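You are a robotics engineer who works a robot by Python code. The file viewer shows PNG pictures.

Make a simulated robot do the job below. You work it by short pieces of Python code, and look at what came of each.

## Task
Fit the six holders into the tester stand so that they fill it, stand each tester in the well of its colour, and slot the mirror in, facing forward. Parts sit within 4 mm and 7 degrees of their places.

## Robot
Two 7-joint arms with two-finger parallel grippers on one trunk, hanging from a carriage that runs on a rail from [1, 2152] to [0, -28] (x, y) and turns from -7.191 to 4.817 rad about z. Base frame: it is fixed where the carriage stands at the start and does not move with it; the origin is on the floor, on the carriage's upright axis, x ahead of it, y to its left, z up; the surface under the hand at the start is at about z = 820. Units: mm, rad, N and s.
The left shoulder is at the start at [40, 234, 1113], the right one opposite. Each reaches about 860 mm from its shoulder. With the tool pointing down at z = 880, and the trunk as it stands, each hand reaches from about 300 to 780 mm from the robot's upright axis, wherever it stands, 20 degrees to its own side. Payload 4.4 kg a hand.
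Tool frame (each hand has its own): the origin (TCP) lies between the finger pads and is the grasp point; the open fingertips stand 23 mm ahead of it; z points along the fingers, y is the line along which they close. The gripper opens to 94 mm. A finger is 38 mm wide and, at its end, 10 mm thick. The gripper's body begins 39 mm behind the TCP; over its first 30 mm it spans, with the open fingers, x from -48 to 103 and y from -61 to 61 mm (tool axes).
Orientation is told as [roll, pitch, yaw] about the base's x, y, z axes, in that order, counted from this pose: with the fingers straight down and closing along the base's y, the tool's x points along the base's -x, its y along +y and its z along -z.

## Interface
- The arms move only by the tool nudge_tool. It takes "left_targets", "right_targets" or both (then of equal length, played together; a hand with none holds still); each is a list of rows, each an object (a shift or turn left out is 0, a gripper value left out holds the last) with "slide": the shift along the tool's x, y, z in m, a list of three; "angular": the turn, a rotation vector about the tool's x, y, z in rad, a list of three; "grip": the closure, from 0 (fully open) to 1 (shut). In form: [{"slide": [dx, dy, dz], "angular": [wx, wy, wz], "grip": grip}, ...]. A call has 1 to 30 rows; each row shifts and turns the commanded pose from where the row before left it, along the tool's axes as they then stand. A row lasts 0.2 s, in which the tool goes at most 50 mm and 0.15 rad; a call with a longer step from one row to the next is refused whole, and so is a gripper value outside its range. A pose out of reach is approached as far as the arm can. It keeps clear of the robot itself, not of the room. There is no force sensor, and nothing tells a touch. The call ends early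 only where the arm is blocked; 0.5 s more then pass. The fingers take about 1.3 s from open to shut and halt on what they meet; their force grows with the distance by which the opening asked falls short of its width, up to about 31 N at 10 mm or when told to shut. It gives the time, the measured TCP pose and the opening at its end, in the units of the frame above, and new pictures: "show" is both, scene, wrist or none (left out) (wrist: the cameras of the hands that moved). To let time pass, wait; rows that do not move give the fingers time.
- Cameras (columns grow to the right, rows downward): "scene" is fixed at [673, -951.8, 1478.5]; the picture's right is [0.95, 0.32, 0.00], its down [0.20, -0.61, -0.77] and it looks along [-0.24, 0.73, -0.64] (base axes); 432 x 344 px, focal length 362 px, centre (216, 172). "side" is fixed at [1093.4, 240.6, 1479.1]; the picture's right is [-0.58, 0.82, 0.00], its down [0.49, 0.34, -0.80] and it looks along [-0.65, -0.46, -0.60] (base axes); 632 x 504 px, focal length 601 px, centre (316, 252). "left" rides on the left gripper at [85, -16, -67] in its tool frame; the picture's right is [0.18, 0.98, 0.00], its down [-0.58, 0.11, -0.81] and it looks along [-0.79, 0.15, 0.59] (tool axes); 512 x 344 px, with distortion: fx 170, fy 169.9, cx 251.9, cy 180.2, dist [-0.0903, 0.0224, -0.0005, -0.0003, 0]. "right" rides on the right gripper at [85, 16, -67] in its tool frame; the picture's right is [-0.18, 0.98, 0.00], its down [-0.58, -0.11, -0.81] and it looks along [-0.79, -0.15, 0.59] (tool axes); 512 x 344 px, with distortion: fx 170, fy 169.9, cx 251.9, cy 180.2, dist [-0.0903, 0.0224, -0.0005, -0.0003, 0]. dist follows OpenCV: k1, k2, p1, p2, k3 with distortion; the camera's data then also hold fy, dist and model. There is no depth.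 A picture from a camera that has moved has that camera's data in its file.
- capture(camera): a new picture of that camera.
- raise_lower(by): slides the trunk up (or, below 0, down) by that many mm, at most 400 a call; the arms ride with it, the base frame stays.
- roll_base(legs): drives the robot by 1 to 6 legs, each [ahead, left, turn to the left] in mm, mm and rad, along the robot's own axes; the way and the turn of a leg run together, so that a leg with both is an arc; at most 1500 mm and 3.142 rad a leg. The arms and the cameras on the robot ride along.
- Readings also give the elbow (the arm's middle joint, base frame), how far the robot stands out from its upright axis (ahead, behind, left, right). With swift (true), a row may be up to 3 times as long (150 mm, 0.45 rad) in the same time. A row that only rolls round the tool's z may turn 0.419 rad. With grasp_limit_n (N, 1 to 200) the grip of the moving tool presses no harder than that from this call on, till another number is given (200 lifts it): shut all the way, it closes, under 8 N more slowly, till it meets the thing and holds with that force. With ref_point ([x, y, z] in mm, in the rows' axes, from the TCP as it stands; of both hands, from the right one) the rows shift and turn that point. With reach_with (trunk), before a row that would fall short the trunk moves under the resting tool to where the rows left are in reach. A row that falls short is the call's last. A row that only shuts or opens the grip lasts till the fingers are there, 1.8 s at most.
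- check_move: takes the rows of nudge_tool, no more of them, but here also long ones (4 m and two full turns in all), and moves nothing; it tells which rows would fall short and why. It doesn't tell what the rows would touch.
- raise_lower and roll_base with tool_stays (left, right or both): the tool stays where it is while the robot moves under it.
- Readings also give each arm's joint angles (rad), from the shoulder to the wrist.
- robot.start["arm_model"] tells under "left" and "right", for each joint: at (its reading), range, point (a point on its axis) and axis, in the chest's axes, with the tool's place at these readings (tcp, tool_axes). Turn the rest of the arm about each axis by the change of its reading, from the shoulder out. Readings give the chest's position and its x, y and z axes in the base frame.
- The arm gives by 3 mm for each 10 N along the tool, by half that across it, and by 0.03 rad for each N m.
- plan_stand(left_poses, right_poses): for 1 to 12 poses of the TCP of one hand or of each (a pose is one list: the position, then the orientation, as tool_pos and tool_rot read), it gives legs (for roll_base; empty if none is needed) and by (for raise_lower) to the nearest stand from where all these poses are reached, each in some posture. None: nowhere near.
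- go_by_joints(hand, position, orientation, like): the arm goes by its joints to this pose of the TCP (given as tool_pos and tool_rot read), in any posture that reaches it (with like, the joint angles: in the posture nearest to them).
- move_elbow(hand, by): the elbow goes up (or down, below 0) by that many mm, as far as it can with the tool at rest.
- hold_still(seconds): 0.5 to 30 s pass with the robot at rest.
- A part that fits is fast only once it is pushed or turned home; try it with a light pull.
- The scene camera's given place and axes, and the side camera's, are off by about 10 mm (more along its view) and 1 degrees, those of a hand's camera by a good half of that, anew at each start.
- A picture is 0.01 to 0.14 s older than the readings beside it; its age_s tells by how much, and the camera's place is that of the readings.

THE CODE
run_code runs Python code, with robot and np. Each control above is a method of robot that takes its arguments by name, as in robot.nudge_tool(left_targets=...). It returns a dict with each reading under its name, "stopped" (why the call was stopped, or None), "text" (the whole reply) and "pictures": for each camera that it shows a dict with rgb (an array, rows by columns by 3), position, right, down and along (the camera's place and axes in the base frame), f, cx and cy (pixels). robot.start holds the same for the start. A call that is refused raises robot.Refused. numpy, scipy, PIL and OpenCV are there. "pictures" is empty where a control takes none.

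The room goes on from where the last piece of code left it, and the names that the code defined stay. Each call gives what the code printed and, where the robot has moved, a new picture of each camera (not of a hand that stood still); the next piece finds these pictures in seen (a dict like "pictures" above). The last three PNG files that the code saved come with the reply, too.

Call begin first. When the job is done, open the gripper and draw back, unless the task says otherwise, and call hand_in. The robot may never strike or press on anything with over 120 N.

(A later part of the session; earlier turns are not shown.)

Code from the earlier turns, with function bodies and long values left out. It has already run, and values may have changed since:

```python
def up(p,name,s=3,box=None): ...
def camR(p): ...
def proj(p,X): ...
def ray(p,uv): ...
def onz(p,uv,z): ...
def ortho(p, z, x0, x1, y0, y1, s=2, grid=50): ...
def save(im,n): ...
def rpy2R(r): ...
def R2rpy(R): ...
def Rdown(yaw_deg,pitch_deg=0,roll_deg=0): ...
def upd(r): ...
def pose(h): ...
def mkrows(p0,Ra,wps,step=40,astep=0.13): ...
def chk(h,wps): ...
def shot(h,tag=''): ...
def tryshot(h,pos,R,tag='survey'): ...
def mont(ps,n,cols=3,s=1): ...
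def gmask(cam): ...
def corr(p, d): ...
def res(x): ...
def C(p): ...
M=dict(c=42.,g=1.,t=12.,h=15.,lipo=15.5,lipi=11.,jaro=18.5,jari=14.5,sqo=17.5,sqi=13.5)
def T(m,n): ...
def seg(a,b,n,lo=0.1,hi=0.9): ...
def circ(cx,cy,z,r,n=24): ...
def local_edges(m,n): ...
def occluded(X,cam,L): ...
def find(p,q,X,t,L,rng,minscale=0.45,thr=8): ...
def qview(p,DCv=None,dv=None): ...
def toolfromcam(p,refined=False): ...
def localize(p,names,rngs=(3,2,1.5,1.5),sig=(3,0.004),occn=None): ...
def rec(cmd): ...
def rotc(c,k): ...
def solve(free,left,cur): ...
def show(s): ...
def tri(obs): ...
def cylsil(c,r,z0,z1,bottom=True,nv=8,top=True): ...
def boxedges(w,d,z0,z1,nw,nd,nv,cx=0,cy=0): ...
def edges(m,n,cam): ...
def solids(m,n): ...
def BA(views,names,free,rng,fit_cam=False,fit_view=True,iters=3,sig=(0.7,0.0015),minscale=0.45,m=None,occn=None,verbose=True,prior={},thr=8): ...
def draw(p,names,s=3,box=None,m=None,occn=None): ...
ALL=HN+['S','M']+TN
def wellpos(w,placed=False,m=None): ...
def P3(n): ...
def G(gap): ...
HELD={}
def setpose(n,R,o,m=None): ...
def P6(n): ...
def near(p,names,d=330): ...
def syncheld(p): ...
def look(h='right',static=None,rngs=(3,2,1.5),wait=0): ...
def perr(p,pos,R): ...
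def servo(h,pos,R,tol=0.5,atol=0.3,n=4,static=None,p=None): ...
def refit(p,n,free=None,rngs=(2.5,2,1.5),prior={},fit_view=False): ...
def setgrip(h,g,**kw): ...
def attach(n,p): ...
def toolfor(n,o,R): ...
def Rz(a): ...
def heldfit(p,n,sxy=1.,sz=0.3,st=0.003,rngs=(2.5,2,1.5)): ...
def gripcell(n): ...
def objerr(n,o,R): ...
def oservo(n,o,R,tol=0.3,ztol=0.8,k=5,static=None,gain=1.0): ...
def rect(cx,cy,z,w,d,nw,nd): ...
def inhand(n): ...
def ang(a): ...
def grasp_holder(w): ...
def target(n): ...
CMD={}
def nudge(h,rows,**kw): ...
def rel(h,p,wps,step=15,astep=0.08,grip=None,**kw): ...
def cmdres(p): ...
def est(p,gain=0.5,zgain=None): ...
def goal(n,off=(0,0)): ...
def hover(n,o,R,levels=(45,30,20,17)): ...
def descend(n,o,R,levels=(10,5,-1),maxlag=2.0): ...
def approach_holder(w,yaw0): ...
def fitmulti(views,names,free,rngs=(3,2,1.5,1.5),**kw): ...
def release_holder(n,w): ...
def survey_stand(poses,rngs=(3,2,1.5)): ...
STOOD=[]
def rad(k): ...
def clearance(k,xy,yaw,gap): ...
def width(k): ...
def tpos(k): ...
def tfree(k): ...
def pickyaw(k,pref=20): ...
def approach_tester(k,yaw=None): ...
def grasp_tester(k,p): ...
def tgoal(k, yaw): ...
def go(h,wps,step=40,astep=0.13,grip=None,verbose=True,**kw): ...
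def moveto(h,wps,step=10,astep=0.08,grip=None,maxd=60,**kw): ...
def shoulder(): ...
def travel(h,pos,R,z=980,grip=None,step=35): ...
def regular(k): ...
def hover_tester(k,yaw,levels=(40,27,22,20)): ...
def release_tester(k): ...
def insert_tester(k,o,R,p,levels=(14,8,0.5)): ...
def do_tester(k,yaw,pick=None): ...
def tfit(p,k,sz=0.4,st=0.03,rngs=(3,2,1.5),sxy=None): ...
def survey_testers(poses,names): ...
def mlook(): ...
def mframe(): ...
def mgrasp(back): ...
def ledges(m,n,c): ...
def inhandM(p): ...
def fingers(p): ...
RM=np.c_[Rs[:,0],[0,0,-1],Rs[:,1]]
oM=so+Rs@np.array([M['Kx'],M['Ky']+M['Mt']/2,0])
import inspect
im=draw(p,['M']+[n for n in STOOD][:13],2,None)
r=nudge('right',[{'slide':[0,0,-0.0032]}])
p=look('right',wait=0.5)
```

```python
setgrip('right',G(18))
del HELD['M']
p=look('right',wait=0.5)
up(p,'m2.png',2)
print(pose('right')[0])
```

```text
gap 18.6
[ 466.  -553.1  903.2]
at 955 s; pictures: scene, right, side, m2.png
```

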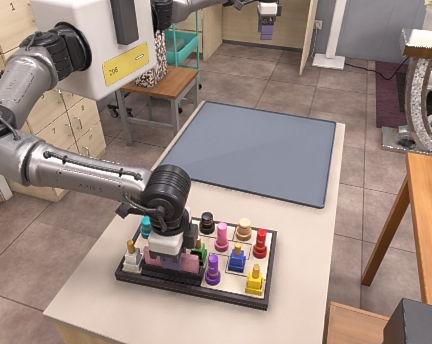

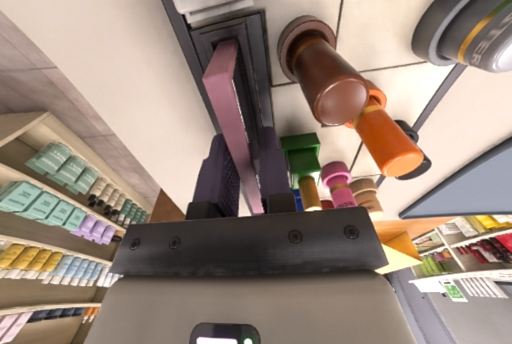

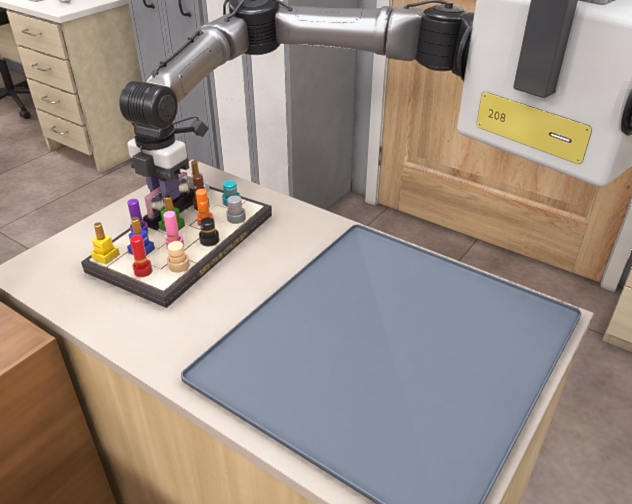

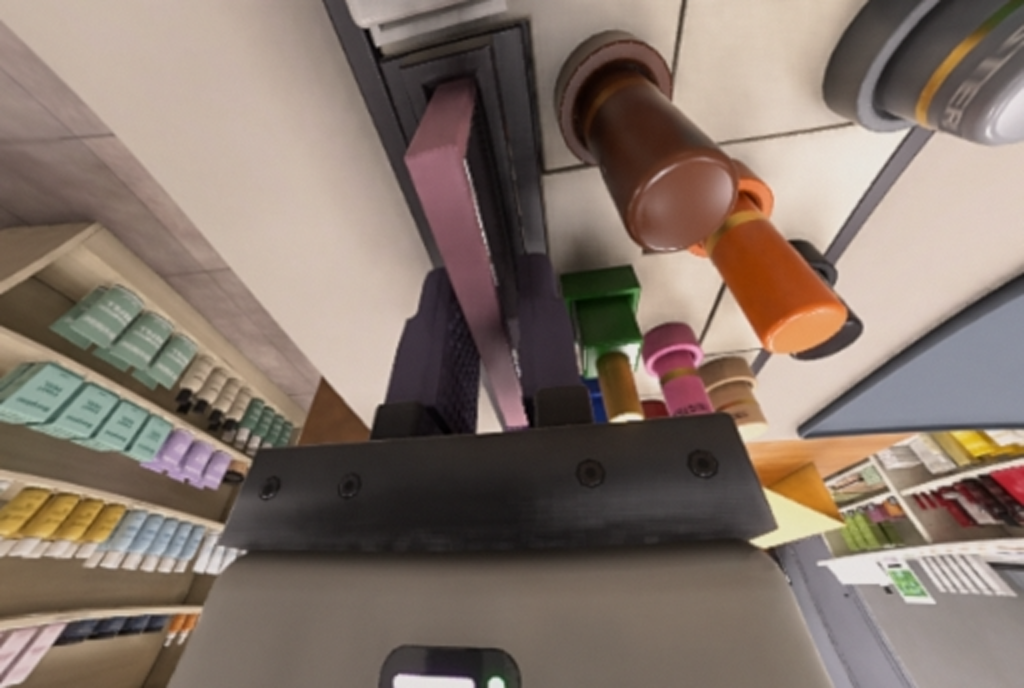

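```python
r=nudge('right',[{'slide':[0,0,-0.008]}]*4+[{'slide':[0,0,-0.014]}]*4)
print(r['stopped'],pose('right')[0])
p=look('right',wait=0.5)
save(draw(p,['M']+list(STOOD),2),'m1.png')
```

```text
None [ 466.5 -555.   990.9]
at 958 s; pictures: scene, right, side, m1.png
```

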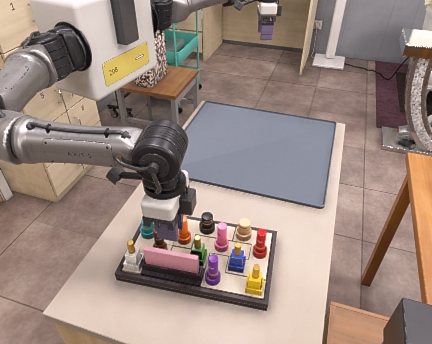

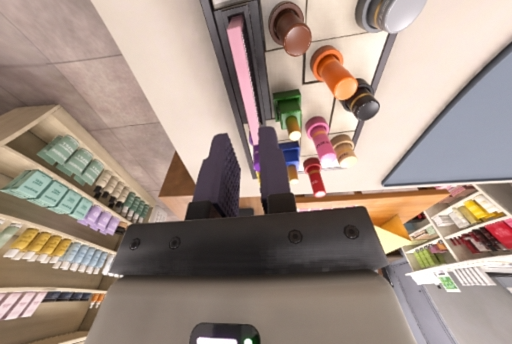

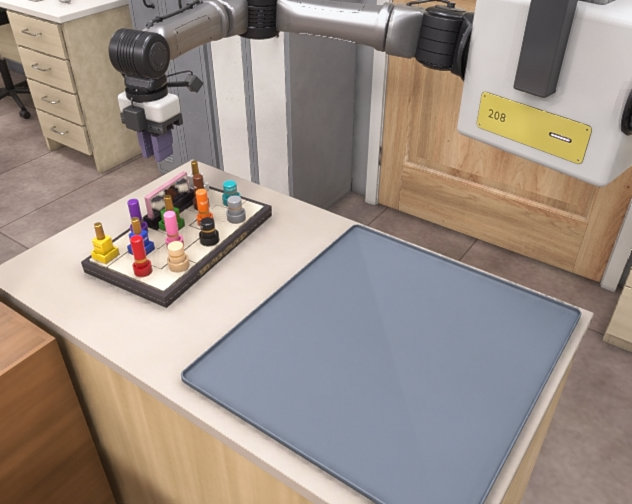

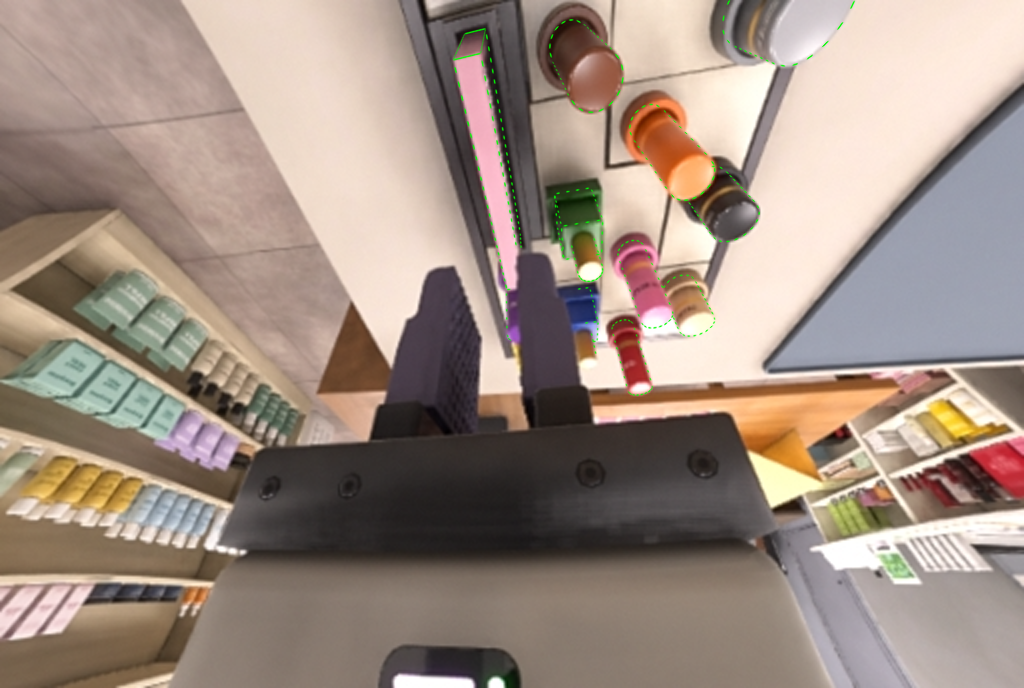

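```python
setgrip('right',0)
p0=look('right',wait=0.5)
W=survey_testers([([450,-490,985],Rdown(95,15)),([450,-540,985],Rdown(-85,15))],list(STOOD))
W2=[p0]+W
for rng in (3,2,1.5): BA(W2,['M'],P6('M'),rng,fit_view=False,occn=ALL)
print('mirror',objerr('M',oM,RM))
up(W[0],'m1.png',2); up(W[1],'m2.png',2)
```

```text
gap 94.4
right at [ 450.1 -491.2  985.4] err [ 0.1 -1.2  0.4] [ 0.17 -0.15  0.1 ] gap 94.4 q [1.798, 1.045, -1.798, 1.751, 1.44, -1.625, -1.155] elb [148.0, -580.4, 1154.4] chest 1110.7
right at [ 450.8 -540.3  985.2] err [ 0.8 -0.3  0.2] [ 0.3   0.03 -0.03] gap 94.4 q [1.71, 1.11, -1.709, 1.415, 1.899, -1.559, 1.6] elb [127.1, -590.9, 1142.1] chest 1116.7
n 900 med 0.318
n 903 med 0.275
n 902 med 0.252
grey [ 0.78 -0.39  2.  ] 
tan [-1.88 -1.02  1.38] 
teal [0.7  0.11 0.48] 
black [0.66 0.31 1.5 ] 
yellow [ 0.24 -0.19  1.81] 1.4
blue [-1.13 -1.19  2.24] 0.4
orange [ 0.26 -0.91  1.52] 
pink [ 0.23 -0.81  1.47] 
red [-0.78 -1.24  1.32] 
brown [0.8  0.58 1.38] 
white [-0.15  0.08  0.32] -0.3
green [0.68 0.13 2.09] 0.0
purple [1.91 0.18 0.86] 
n 355 med 0.237
n 356 med 0.227
n 357 med 0.232
mirror (array([[0.01478378, 0.09138237, 2.13907593]]), array([0.36671468, 0.14117902, 0.01965347]))
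at 972 s; pictures: scene, right, side, m1.png, m2.png
```

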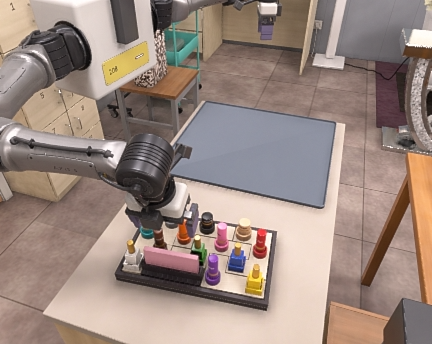

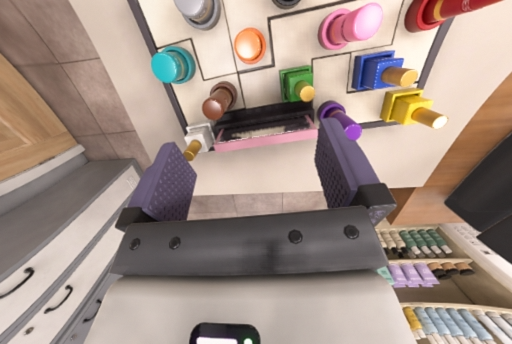

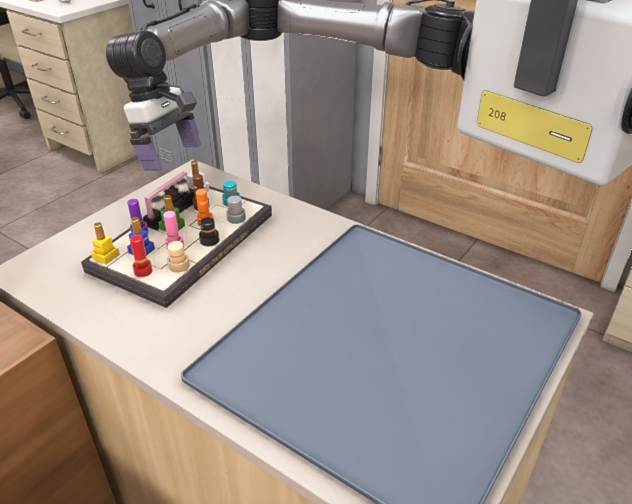

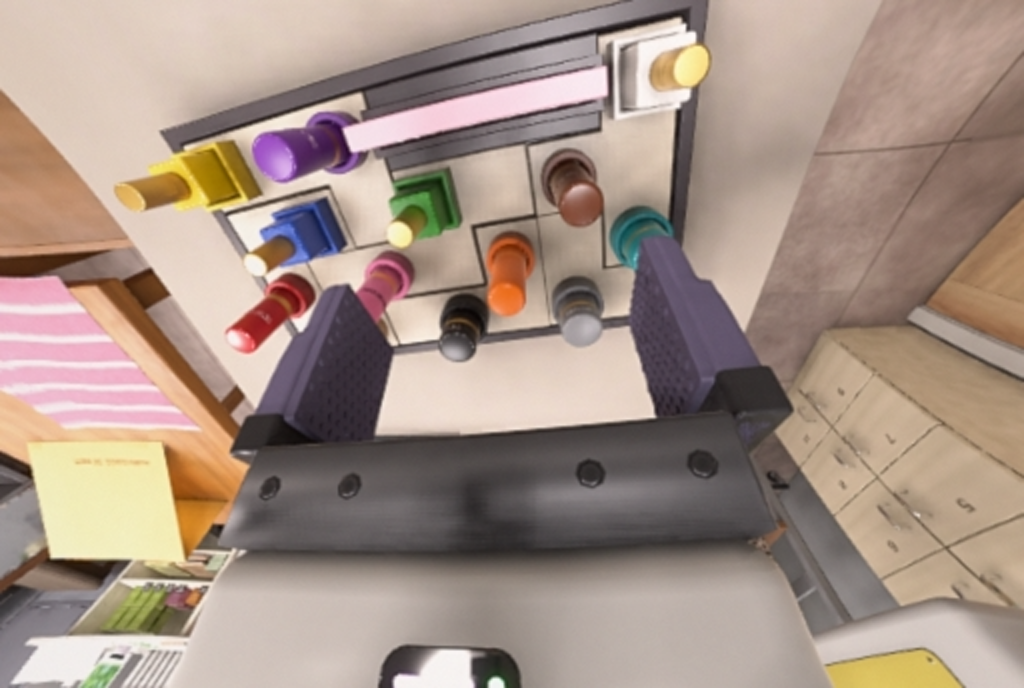

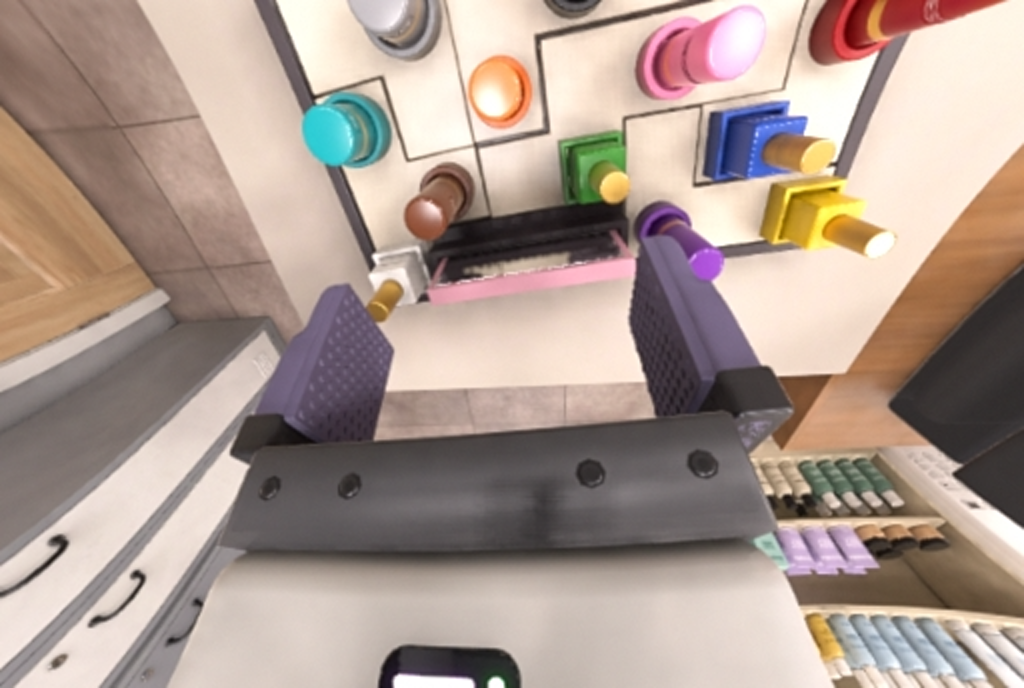

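```python
travel('right',np.array([445,-420,1000]),Rdown(-85,15),z=1000)
pf=look('right',wait=0.5); up(pf,'m1.png',2)
travel('right',np.array([480,-230,1060]),Rdown(0),z=1060)
setgrip('right',0); setgrip('left',0)
r=robot.hold_still(seconds=3)
ps=shot('side'); up(ps,'m2.png',4,(60,140,300,320))
pc=shot('scene'); up(pc,'m3.png',5,(100,190,300,320))
print(r['text'])
```

```text
right at [ 445.1 -419.9  999.3] err [ 0.1  0.1 -0.7] [-0.25  0.37 -0.04] gap 94.4 q [1.73, 1.052, -1.67, 1.712, 1.895, -1.504, 1.953] elb [144.4, -578.5, 1143.8] chest 1114.5
right at [ 479.7 -230.1 1060.7] err [-0.3 -0.1  0.7] [ 0.17 -0.11 -0.23] gap 94.4 q [1.81, 0.609, -1.595, 1.763, 1.784, -1.639, 0.977] elb [269.2, -479.2, 1191.8] chest 1116.4
  gap 94.4
  gap 93.8
t: 985.8
left_tool_pos: [441.5, 320.5, 1062.4]
left_tool_rot: [0.002, -0.002, 0.341]
left_finger_gap: 93.8
left_joint angles: [1.395, 1.374, -1.03, 2.164, 1.751, -1.895, 1.335]
left_elbow: [246.8, 561.6, 1113.9]
right_tool_pos: [479.7, -230.0, 1060.8]
right_tool_rot: [0.003, -0.002, -0.004]
right_finger_gap: 94.4
right_joint angles: [1.81, 0.609, -1.595, 1.763, 1.784, -1.639, 0.977]
right_elbow: [269.2, -479.2, 1191.8]
trunk travel left (down, up): [-254.0, 516.0]
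robot x, y, heading: [-0.9, 2.0, -0.188]
stands out: [565.0, 94.0, 671.0, 490.0]
chest position: [0.5, 1.6, 1116.4]
chest axes: [[0.983, -0.1836, 0.0], [0.1836, 0.983, 0.0], [0.0, 0.0, 1.0]]
at 986 s; pictures: scene, right, left, side, m1.png, m2.png, m3.png
```

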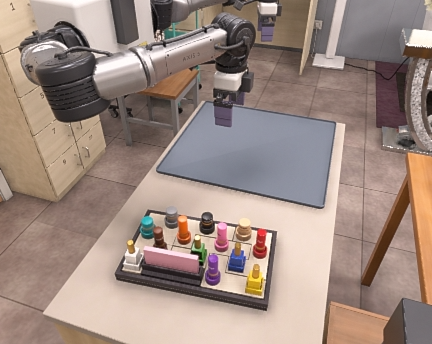

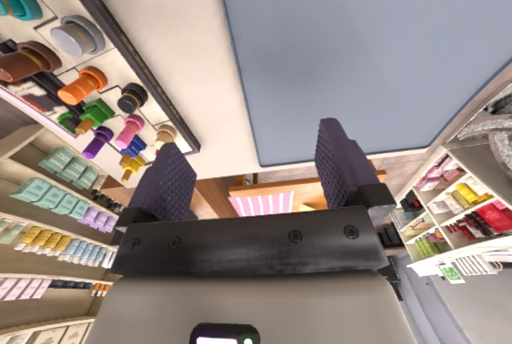

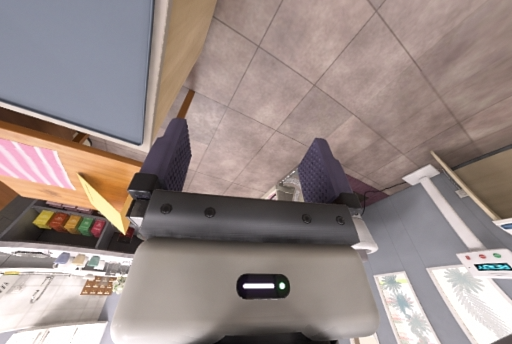

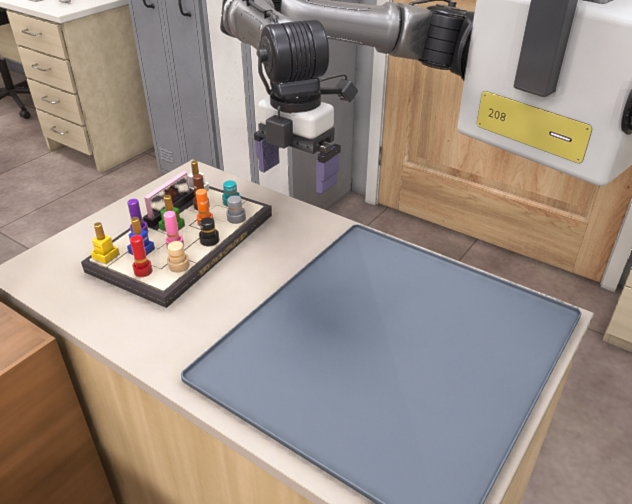

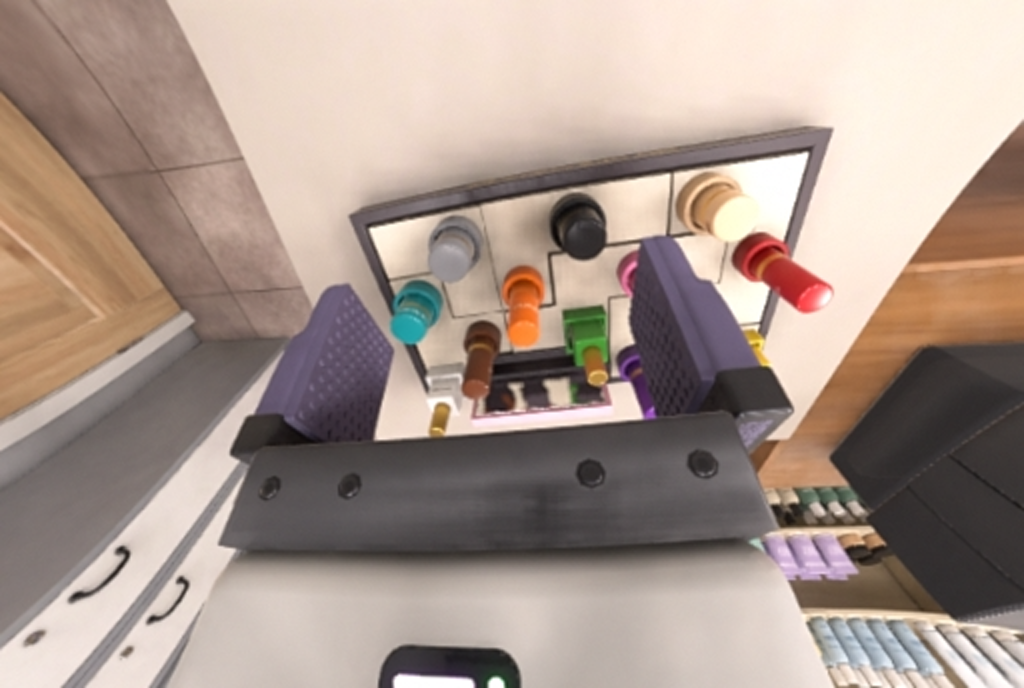

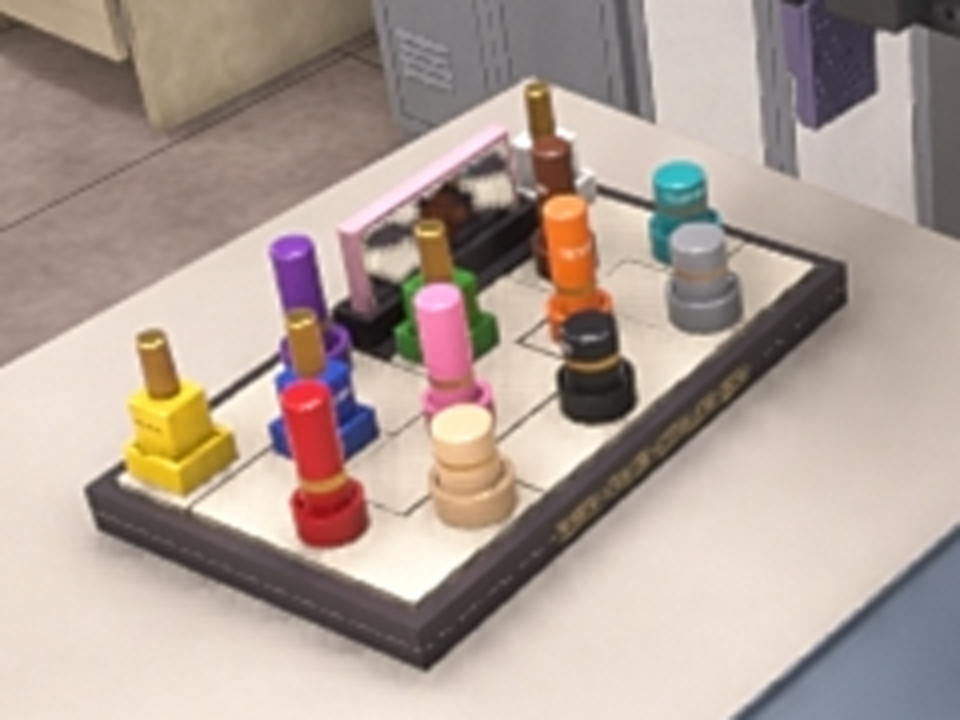

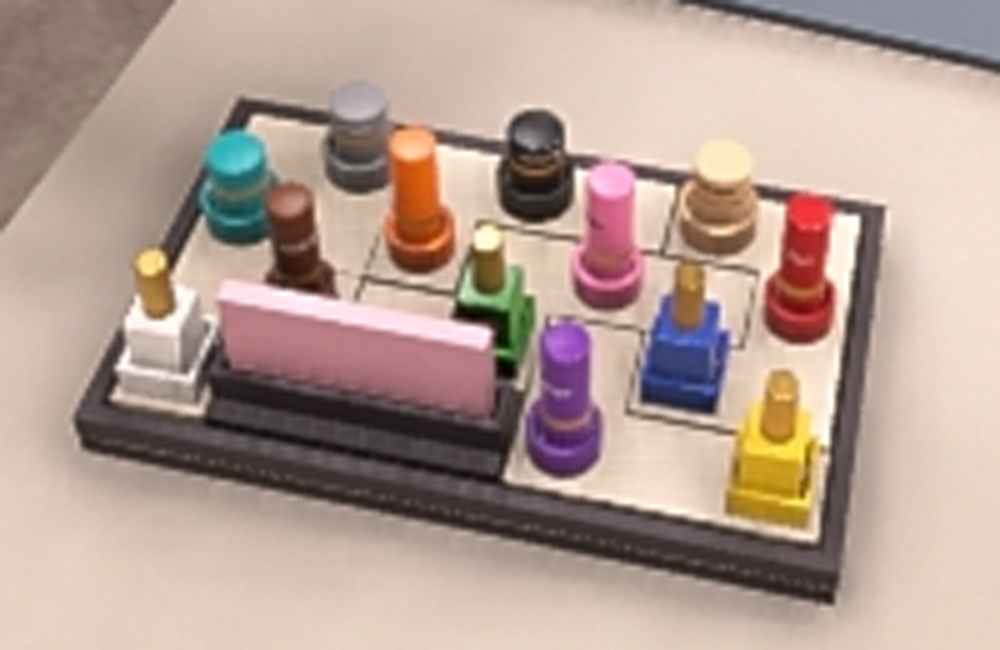

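Request:
hand_in()

```text
Handed in.
```

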